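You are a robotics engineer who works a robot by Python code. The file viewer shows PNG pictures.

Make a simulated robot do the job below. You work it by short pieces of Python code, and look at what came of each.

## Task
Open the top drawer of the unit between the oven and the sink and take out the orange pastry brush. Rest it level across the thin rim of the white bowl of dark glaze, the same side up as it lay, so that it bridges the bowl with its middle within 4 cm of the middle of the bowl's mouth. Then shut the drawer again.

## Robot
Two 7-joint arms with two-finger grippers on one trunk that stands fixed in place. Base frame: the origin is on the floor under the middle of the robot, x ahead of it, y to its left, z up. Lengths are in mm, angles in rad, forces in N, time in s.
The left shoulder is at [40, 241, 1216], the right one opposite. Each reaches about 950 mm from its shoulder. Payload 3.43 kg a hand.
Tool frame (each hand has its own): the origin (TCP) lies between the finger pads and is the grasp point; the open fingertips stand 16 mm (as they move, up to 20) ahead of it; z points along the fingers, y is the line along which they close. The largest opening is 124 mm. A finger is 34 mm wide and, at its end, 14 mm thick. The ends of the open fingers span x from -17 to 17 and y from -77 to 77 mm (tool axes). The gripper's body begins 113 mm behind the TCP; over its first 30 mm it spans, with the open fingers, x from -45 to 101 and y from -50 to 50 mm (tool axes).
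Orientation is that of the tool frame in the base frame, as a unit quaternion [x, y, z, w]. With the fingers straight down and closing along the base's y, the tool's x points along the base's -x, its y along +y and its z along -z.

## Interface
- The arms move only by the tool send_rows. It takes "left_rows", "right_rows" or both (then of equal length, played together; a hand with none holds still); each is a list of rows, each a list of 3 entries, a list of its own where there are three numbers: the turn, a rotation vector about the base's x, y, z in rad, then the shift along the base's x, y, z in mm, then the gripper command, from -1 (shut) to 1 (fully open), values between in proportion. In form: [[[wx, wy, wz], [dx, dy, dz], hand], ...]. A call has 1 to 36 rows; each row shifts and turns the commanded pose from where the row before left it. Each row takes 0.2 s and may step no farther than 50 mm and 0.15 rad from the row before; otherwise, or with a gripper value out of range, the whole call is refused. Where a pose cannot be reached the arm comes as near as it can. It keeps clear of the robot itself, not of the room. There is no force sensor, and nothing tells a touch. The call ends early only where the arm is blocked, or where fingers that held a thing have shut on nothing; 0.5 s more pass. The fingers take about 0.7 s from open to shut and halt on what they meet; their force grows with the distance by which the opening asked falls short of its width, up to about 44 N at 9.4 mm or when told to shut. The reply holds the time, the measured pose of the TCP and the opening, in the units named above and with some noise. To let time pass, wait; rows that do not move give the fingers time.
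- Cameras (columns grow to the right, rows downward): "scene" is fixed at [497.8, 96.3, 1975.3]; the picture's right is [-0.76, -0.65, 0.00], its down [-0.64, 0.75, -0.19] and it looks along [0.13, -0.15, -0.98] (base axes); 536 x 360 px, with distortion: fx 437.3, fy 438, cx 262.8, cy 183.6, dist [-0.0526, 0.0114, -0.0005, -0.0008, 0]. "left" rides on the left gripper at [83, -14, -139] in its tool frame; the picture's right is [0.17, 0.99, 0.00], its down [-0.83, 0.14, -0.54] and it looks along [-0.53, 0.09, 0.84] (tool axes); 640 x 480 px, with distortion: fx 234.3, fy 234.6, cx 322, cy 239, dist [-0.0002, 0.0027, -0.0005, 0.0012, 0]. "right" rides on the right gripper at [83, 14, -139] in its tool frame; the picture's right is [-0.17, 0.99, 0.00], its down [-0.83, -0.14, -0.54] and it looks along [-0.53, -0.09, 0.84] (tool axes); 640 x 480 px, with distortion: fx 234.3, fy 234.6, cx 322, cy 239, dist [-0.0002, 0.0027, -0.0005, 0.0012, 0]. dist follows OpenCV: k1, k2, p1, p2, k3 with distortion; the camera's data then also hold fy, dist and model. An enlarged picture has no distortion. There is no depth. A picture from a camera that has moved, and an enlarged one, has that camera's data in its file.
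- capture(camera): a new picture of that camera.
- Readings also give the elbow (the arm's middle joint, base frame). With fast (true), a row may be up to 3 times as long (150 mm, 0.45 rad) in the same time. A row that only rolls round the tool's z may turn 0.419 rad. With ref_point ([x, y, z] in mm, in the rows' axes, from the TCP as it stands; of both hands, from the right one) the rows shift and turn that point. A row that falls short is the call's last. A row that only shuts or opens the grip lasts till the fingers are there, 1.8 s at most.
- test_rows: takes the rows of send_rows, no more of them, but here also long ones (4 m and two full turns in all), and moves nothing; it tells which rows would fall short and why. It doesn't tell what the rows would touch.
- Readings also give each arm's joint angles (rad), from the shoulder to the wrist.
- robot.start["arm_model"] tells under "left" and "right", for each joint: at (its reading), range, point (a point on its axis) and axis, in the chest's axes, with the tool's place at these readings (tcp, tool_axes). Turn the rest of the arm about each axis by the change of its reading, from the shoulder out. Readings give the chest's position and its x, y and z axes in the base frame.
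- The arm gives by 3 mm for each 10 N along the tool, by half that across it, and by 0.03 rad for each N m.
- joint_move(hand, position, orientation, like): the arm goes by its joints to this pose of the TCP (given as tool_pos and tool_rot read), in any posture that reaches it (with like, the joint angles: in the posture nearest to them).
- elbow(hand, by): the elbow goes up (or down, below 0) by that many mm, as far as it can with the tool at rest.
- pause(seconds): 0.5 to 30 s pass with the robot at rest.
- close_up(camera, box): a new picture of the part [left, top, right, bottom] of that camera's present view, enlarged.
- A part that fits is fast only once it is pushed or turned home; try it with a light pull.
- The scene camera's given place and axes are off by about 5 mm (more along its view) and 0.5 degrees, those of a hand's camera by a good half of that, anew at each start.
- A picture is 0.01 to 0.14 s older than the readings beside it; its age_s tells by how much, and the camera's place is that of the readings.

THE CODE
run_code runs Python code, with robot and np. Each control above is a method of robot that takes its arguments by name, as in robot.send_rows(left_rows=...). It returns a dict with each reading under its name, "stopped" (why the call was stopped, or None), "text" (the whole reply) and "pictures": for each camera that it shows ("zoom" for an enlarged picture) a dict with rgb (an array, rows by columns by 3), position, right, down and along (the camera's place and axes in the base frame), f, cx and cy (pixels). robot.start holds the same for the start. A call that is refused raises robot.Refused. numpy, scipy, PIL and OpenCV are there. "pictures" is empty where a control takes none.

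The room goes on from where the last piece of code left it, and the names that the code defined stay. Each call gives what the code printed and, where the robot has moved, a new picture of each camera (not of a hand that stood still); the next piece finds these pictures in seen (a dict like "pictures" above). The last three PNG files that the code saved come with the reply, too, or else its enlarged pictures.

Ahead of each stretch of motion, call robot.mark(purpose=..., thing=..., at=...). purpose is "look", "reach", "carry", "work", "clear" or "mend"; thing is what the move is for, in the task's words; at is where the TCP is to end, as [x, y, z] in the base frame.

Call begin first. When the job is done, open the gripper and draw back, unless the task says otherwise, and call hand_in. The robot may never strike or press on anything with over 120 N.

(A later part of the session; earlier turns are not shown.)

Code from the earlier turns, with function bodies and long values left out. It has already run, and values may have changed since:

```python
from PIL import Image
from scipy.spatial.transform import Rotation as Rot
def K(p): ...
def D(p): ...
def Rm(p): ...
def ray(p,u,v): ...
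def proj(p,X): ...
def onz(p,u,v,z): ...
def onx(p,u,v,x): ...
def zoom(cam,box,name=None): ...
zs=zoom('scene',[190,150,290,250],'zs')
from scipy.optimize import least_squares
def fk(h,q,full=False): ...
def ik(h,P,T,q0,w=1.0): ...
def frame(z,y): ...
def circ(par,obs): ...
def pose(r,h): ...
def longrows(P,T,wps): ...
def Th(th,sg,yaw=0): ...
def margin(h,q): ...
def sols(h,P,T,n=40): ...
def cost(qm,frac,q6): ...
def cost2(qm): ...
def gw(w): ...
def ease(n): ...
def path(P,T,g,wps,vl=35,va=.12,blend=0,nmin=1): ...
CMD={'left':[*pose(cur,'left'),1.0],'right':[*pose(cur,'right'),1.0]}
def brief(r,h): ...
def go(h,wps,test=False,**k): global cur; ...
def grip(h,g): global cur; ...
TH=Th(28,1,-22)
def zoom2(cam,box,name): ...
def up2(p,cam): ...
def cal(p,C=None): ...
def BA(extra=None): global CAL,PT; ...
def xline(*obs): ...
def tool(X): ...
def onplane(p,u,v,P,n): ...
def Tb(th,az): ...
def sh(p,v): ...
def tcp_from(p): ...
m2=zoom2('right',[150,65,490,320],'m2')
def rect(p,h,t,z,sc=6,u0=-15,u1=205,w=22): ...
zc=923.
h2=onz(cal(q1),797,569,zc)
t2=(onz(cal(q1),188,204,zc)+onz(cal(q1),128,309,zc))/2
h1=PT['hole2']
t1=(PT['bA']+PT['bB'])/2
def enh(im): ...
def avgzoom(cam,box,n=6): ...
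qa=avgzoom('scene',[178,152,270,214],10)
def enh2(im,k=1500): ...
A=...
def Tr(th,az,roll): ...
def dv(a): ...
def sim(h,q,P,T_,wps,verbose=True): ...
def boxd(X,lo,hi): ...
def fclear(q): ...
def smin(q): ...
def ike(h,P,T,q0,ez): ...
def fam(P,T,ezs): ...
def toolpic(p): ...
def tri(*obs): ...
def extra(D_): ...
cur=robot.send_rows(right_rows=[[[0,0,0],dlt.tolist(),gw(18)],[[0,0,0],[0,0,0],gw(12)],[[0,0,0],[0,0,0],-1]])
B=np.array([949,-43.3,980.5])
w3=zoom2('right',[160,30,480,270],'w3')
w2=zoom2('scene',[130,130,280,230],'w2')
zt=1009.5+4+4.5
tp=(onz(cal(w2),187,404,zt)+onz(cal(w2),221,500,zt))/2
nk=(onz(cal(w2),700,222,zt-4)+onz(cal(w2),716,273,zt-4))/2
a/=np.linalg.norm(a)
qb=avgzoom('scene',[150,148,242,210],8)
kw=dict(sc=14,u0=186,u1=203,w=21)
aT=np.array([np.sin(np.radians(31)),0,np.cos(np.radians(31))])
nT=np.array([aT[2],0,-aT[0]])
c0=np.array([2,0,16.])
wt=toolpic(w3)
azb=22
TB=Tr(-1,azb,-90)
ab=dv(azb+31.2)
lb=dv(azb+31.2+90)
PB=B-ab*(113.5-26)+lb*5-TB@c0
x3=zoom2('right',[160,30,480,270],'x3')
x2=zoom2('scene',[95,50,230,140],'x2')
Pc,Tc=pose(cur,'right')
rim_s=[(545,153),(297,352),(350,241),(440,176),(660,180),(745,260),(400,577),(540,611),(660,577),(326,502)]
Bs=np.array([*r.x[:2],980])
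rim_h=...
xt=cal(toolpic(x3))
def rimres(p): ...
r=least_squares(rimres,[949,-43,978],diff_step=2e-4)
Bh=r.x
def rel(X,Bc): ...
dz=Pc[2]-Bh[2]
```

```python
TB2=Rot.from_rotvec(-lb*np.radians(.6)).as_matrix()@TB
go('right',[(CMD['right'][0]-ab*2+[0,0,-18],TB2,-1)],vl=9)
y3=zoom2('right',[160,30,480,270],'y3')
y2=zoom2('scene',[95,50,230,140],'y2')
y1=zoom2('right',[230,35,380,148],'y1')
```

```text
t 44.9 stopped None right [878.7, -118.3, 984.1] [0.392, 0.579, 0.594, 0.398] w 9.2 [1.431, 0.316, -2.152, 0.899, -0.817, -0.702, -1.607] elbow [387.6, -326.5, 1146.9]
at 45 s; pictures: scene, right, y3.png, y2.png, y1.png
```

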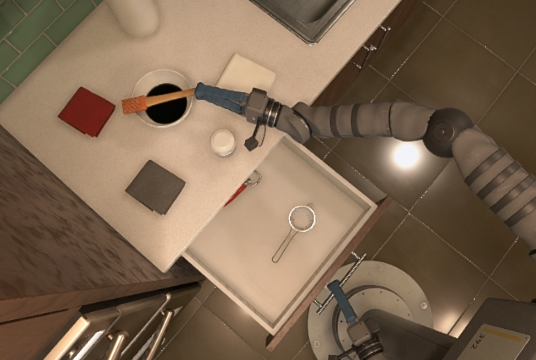

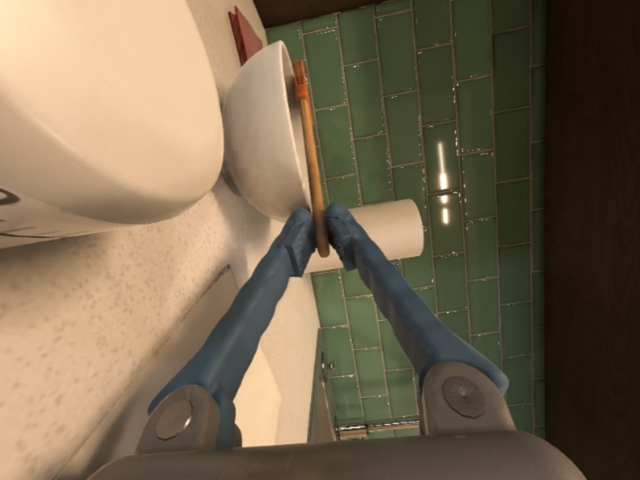

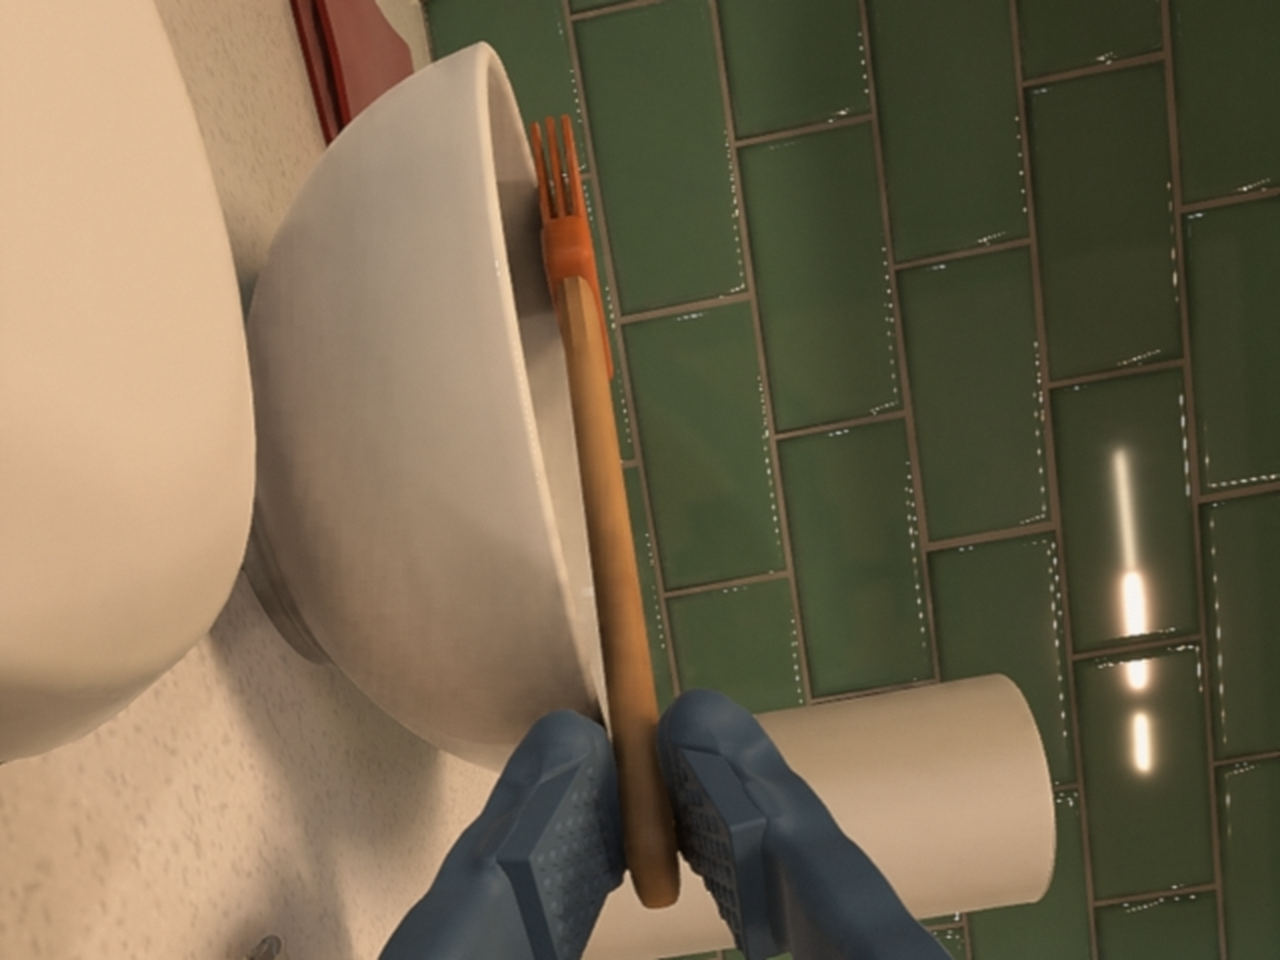

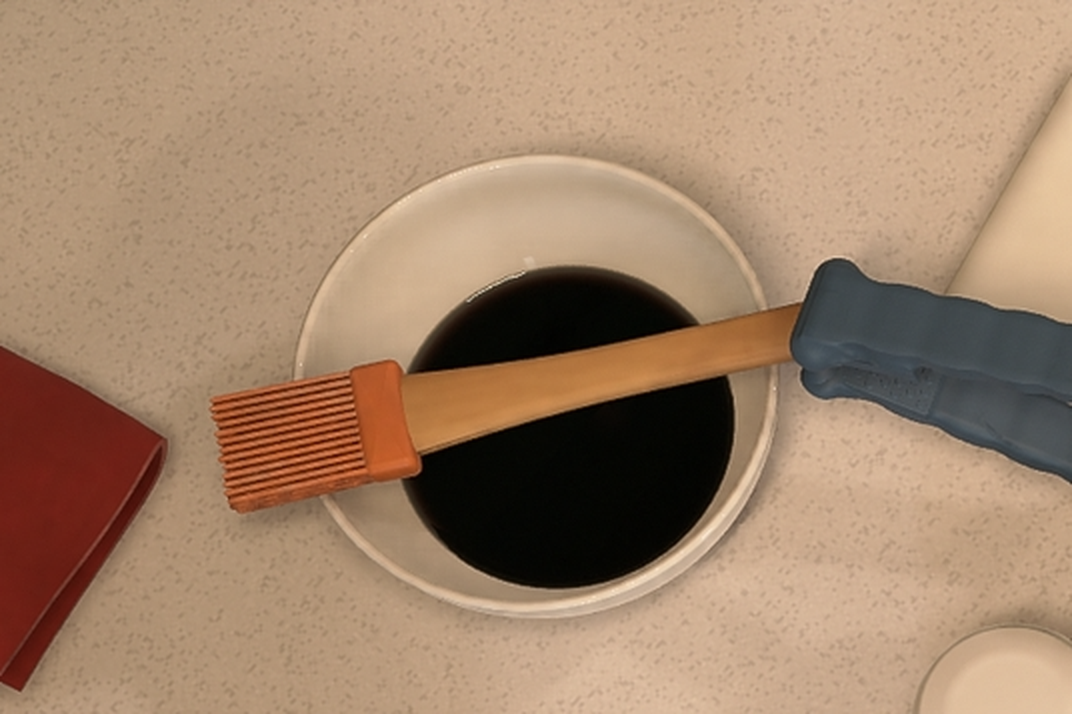

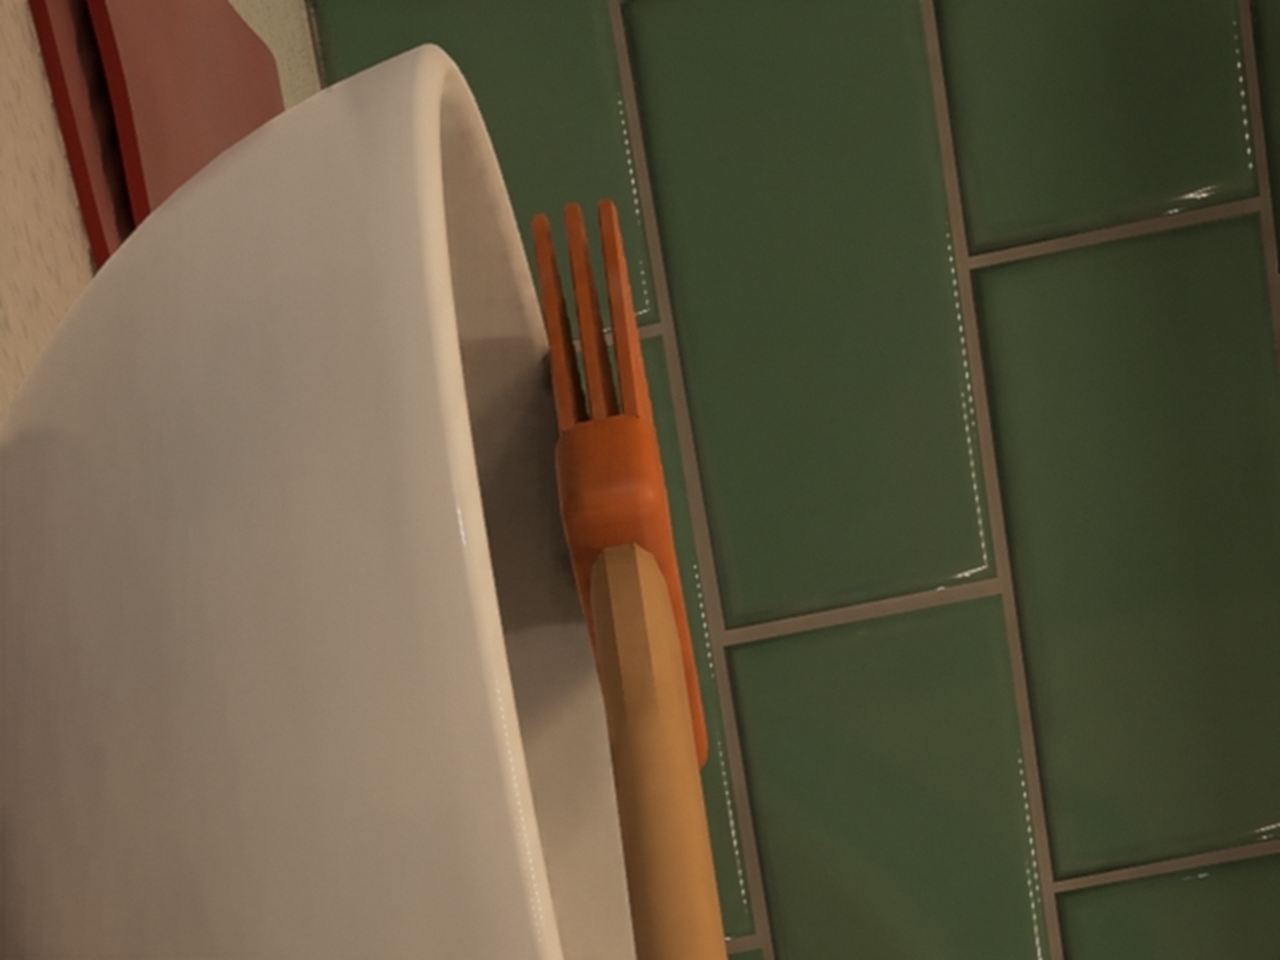

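```python
OUT=CMD['right'][0]-dv(azb+10)*130+[0,0,70]
robot.mark(purpose='clear',thing='orange pastry brush',at=OUT.tolist())
cur=robot.send_rows(right_rows=[[[0,0,0],[0,0,0],gw(15)]]);brief(cur,'right');CMD['right'][2]=gw(15)
a3=zoom2('right',[160,30,480,270],'a3')
a2=zoom2('scene',[95,50,230,140],'a2')
```

```text
t 45.6 stopped None right [879.0, -118.3, 983.9] [0.391, 0.577, 0.596, 0.399] w 15.1 [1.426, 0.312, -2.149, 0.892, -0.824, -0.709, -1.597] elbow [389.7, -332.0, 1147.8]
at 46 s; pictures: scene, right, a3.png, a2.png
```

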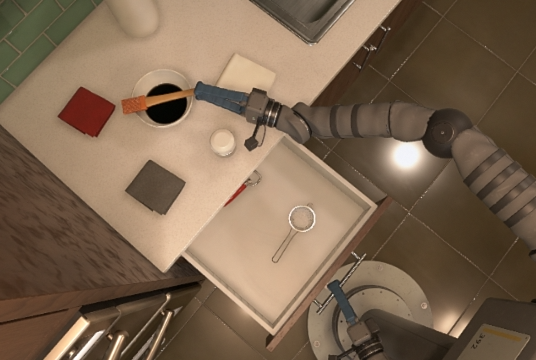

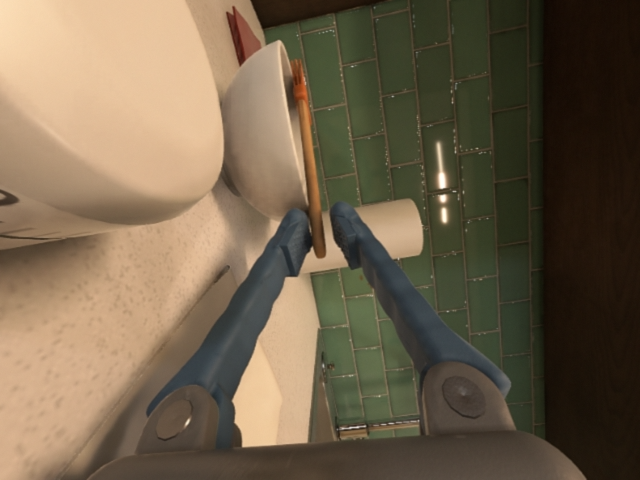

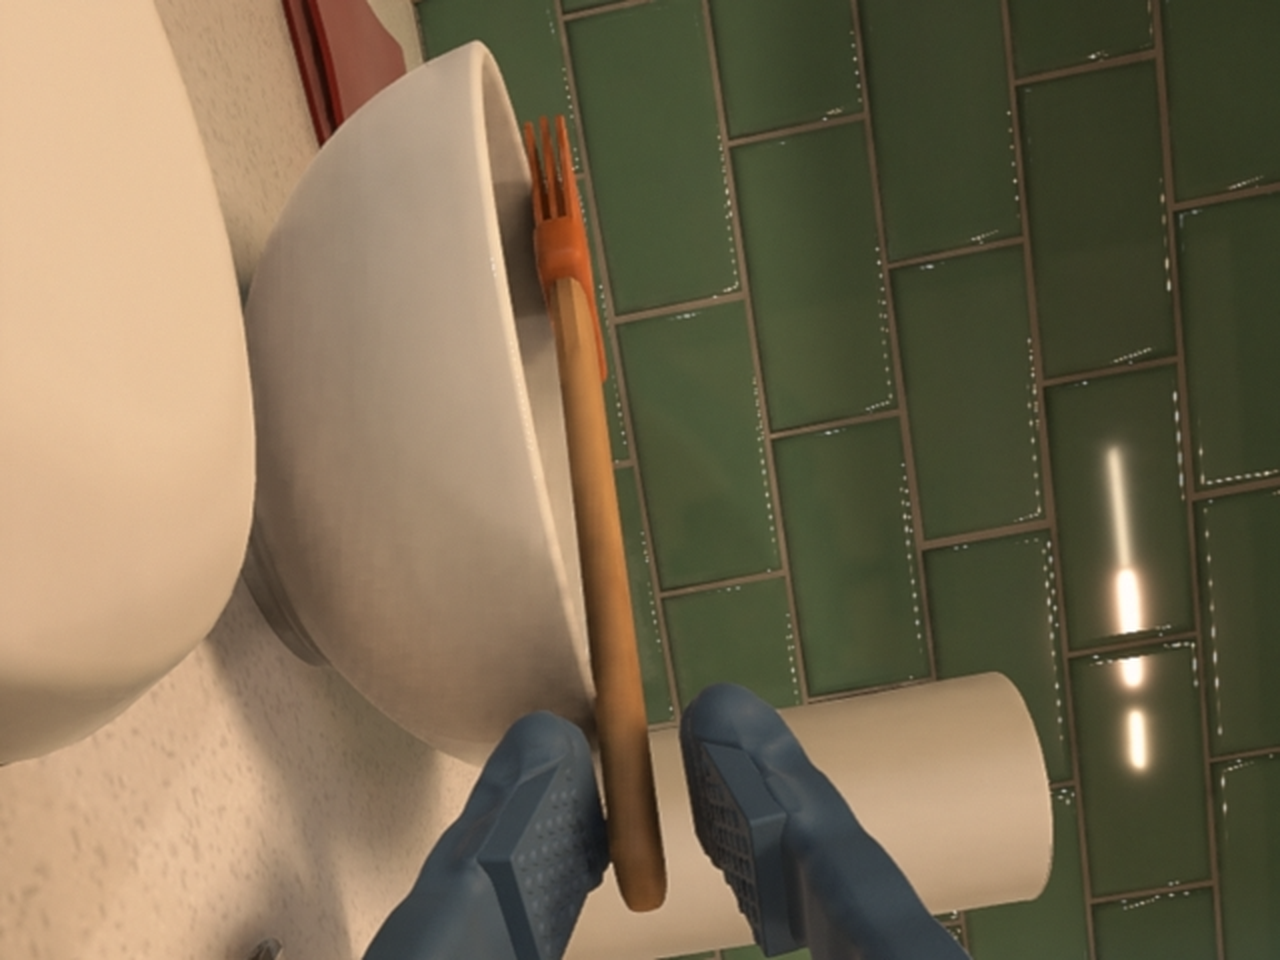

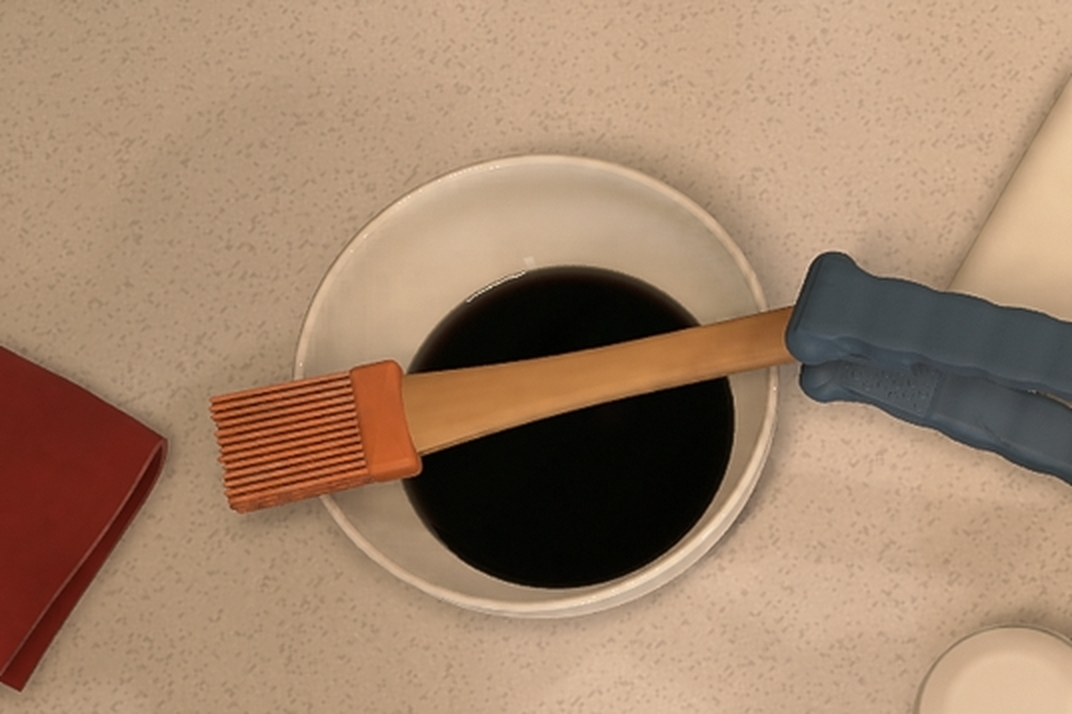

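```python
Pn=CMD['right'][0].copy();OUT=Pn-dv(azb+5)*150+[0,0,85]
rows=[[[0,0,0],[0,0,0],gw(32)]]+path(Pn,TB2,gw(32),[(Pn-dv(azb+5)*55,TB2,gw(38)),(OUT,Tr(10,26,-90),1.0)],vl=26,blend=.6)
t=robot.test_rows(right_rows=rows)['text'];print(t)
if 'every row' in t:
    robot.mark(purpose='clear',thing='orange pastry brush',at=OUT.tolist())
    cur=robot.send_rows(right_rows=rows);brief(cur,'right');CMD['right']=[OUT,Tr(10,26,-90),1.0]
    b2=zoom2('scene',[95,50,230,140],'b2')
```

```text
every row is in reach
t 48.7 stopped None right [746.2, -186.6, 1069.6] [0.406, 0.649, 0.546, 0.34] w 123.6 [1.819, 0.813, -2.224, 1.724, -0.401, -0.545, -2.224] elbow [304.1, -491.8, 1265.5]
at 49 s; pictures: scene, right, b2.png
```

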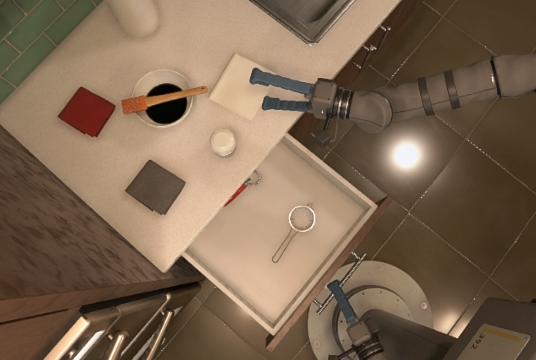

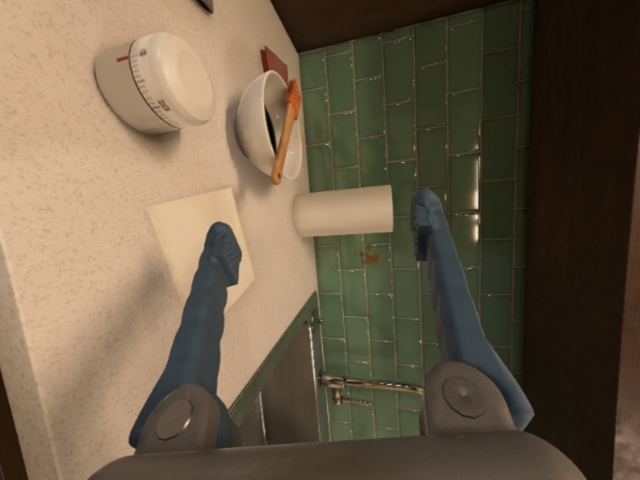

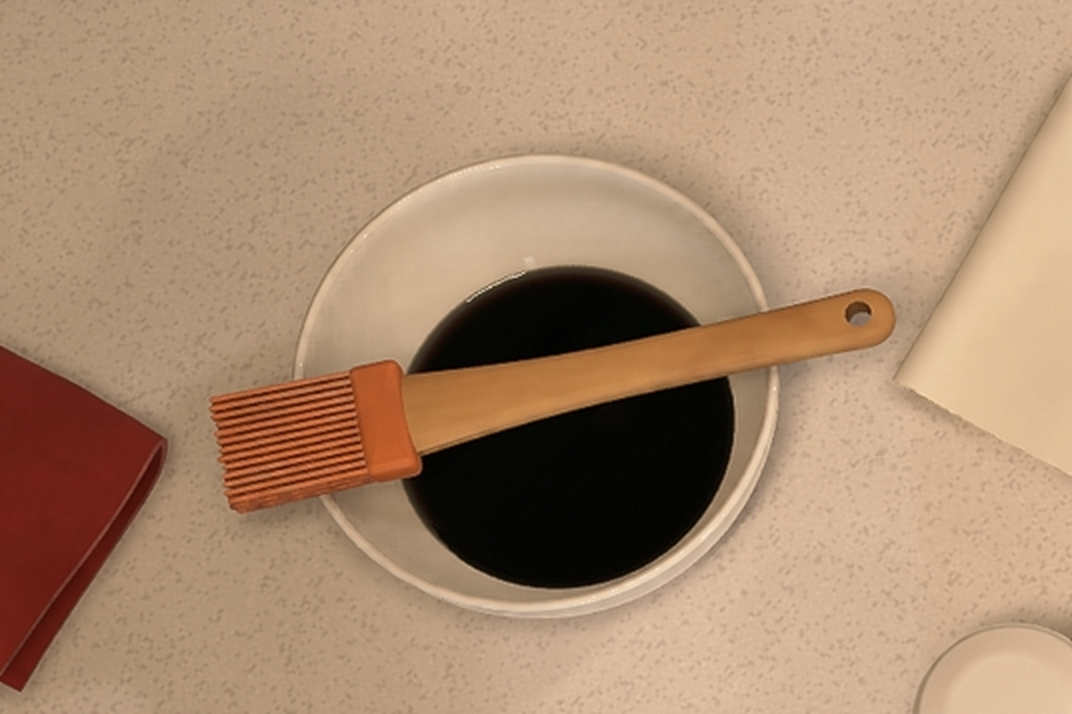

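```python
e1=onz(cal(b2),895,315,985);e2=(onz(cal(b2),210,400,990)+onz(cal(b2),227,502,990))/2
print('middle offset',((e1+e2)/2-Bs)[:2],np.linalg.norm(e1-e2),rel(e1,Bs),rel(e2,Bs));print(cur['left_tool_pos'])
robot.mark(purpose='work',thing='top drawer',at=[683.5,25,803])
steps=[6,16]+[24]*12+[19,14,9,5,3]
print(sum(steps));rows=[[[0,0,0],[x,0,0],-1] for x in steps]
t=robot.test_rows(left_rows=rows)['text'];print(t)
if 'every row' in t:
    cur=robot.send_rows(left_rows=rows);brief(cur,'left');CMD['left'][0]=CMD['left'][0]+[sum(steps),0,0]
    c2=zoom('scene',[190,150,290,250]);Image.fromarray(np.hstack([zs['rgb'],c2['rgb']])).save('cmp.png')
```

```text
middle offset [-9.451 -2.612] 210.096404680788 [-112.8    6.9    5.   113. ] [97.3  5.1 10.  97.4]
[322.8, 25.1, 803.7]
360
every row is in reach
t 52.9 stopped None left [682.7, 25.3, 802.6] [0.666, 0.522, 0.241, 0.475] w 5.3 [1.061, 0.482, -1.717, 1.511, -0.023, -0.763, 0.457] elbow [336.4, 383.7, 1048.5]
at 53 s; pictures: scene, left, cmp.png
```

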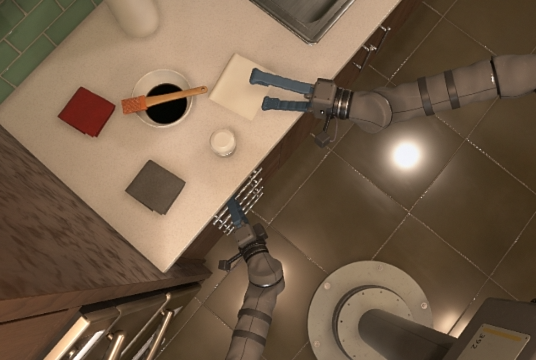

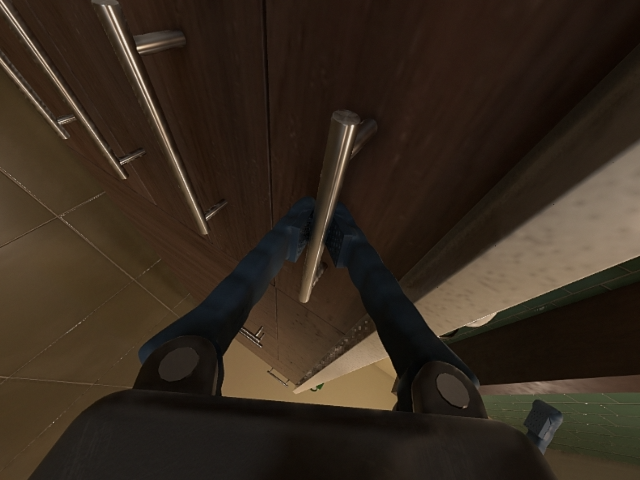

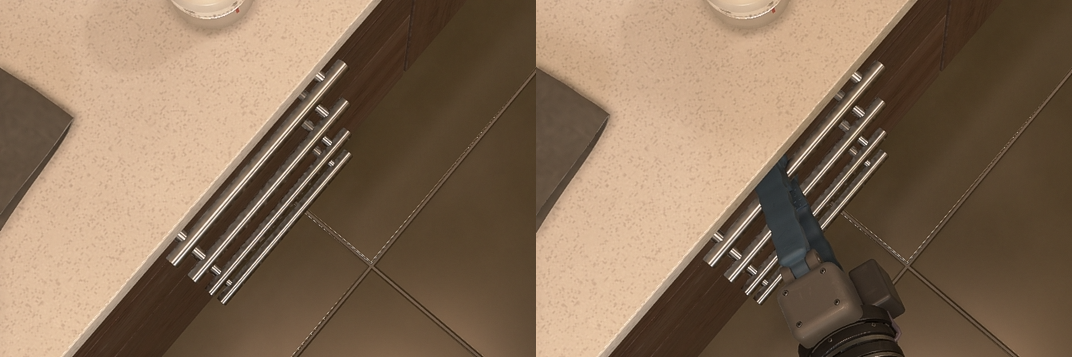

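```python
Pn=CMD['left'][0]+[1.5,0,0];OUT=Pn-TH[:,2]*160
rows=[[[0,0,0],[1.5,0,0],-1],[[0,0,0],[0,0,0],gw(32)]]+path(Pn,TH,gw(32),[(Pn-TH[:,2]*55,TH,gw(38)),(OUT,TH,1.0)],vl=26)
t=robot.test_rows(left_rows=rows)['text'];print(t)
if 'every row' in t:
    robot.mark(purpose='clear',thing='top drawer',at=OUT.tolist())
    cur=robot.send_rows(left_rows=rows);brief(cur,'left')
    c2=zoom('scene',[190,150,290,250]);Image.fromarray(np.hstack([zs['rgb'],c2['rgb']])).save('cmp.png')
    b2=zoom2('scene',[95,50,230,140],'b2');b3=zoom2('right',[180,55,370,197],'b3')
```

```text
every row is in reach
t 55.8 stopped None left [551.4, 84.7, 872.2] [0.666, 0.522, 0.242, 0.475] w 123.6 [1.045, 0.819, -1.717, 2.121, 0.08, -1.091, 0.457] elbow [271.4, 489.2, 1074.5]
at 56 s; pictures: scene, left, cmp.png, b2.png, b3.png
```

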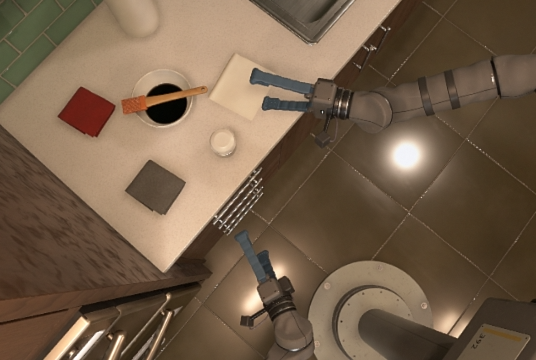

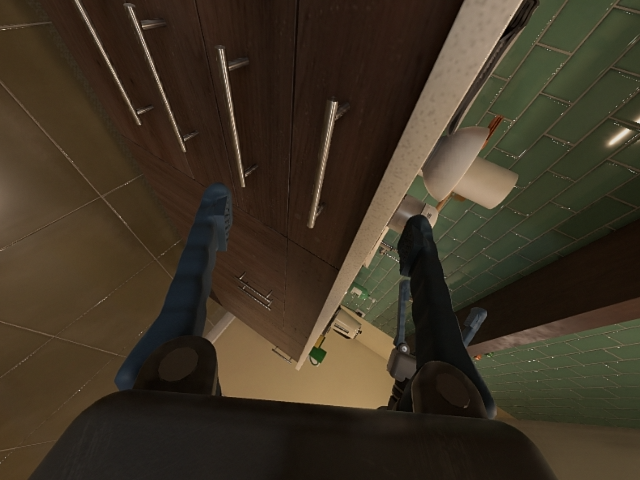

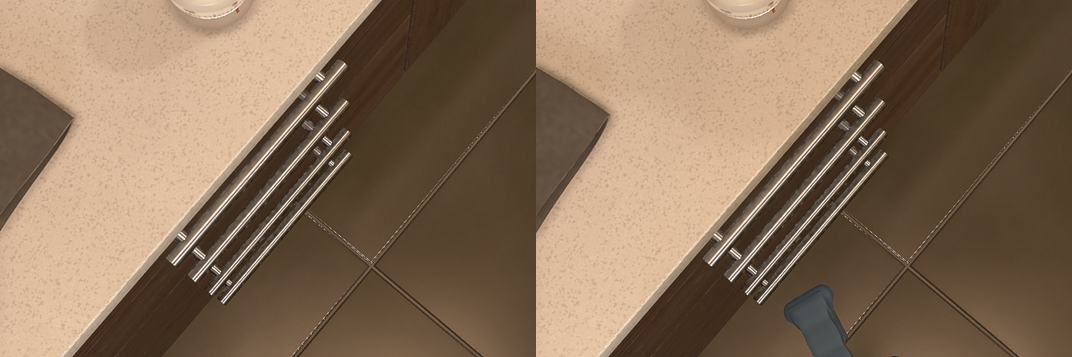

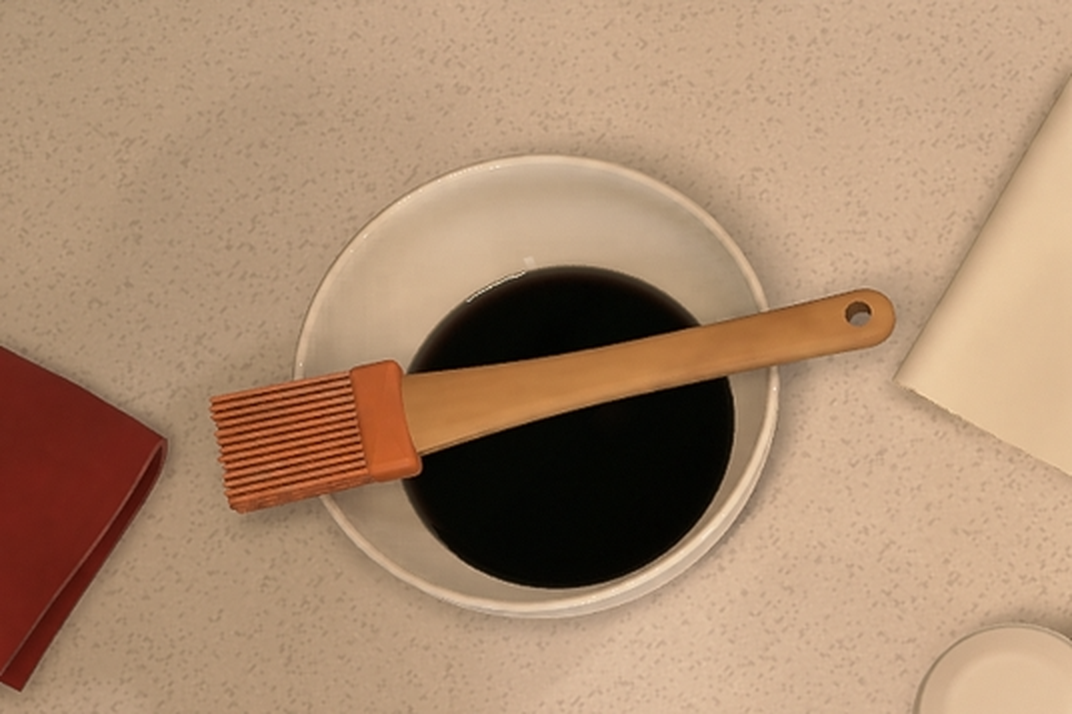

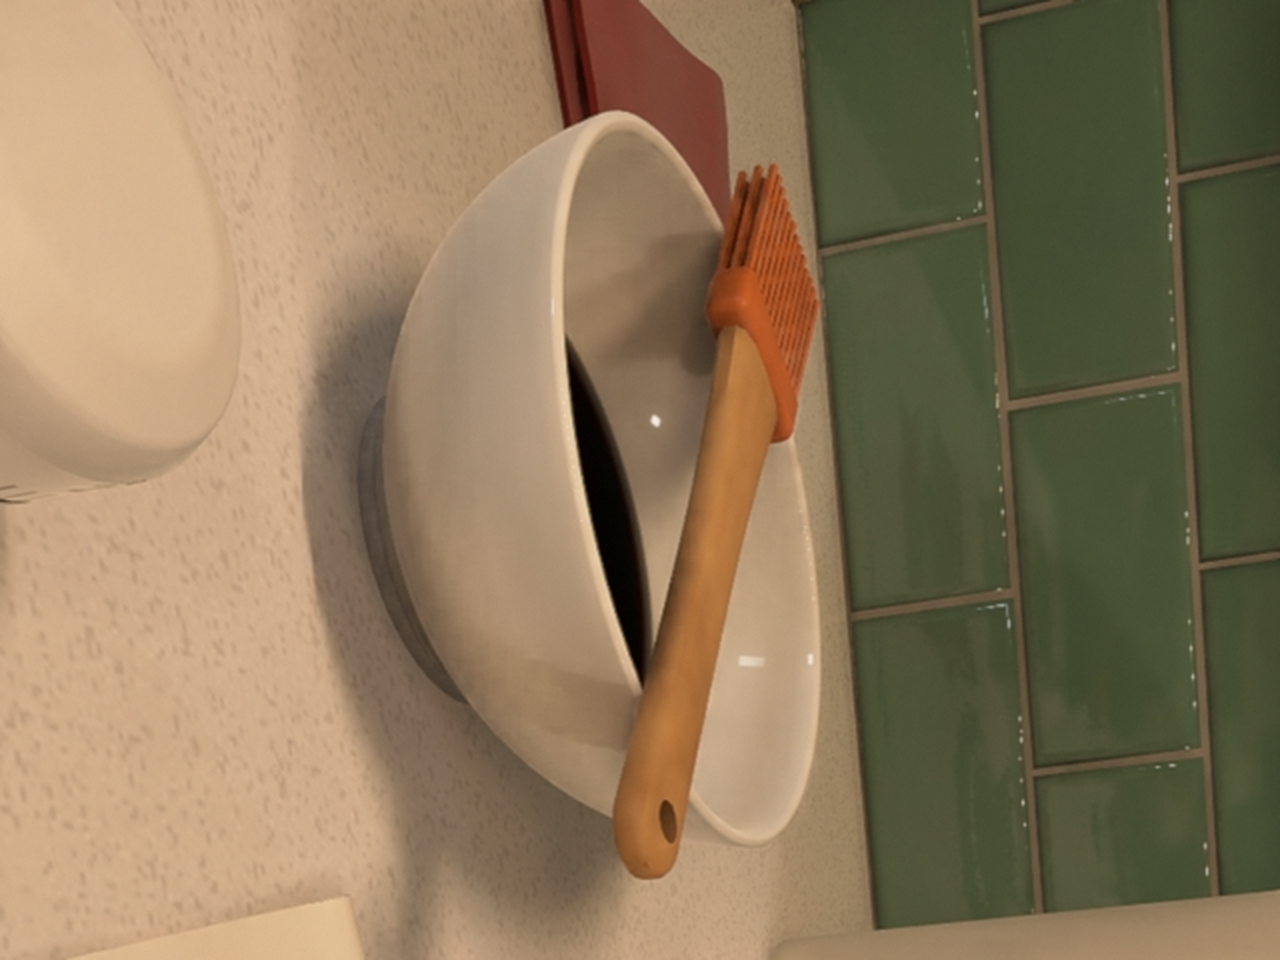

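Request:
hand_in()

```text
Handed in.
```

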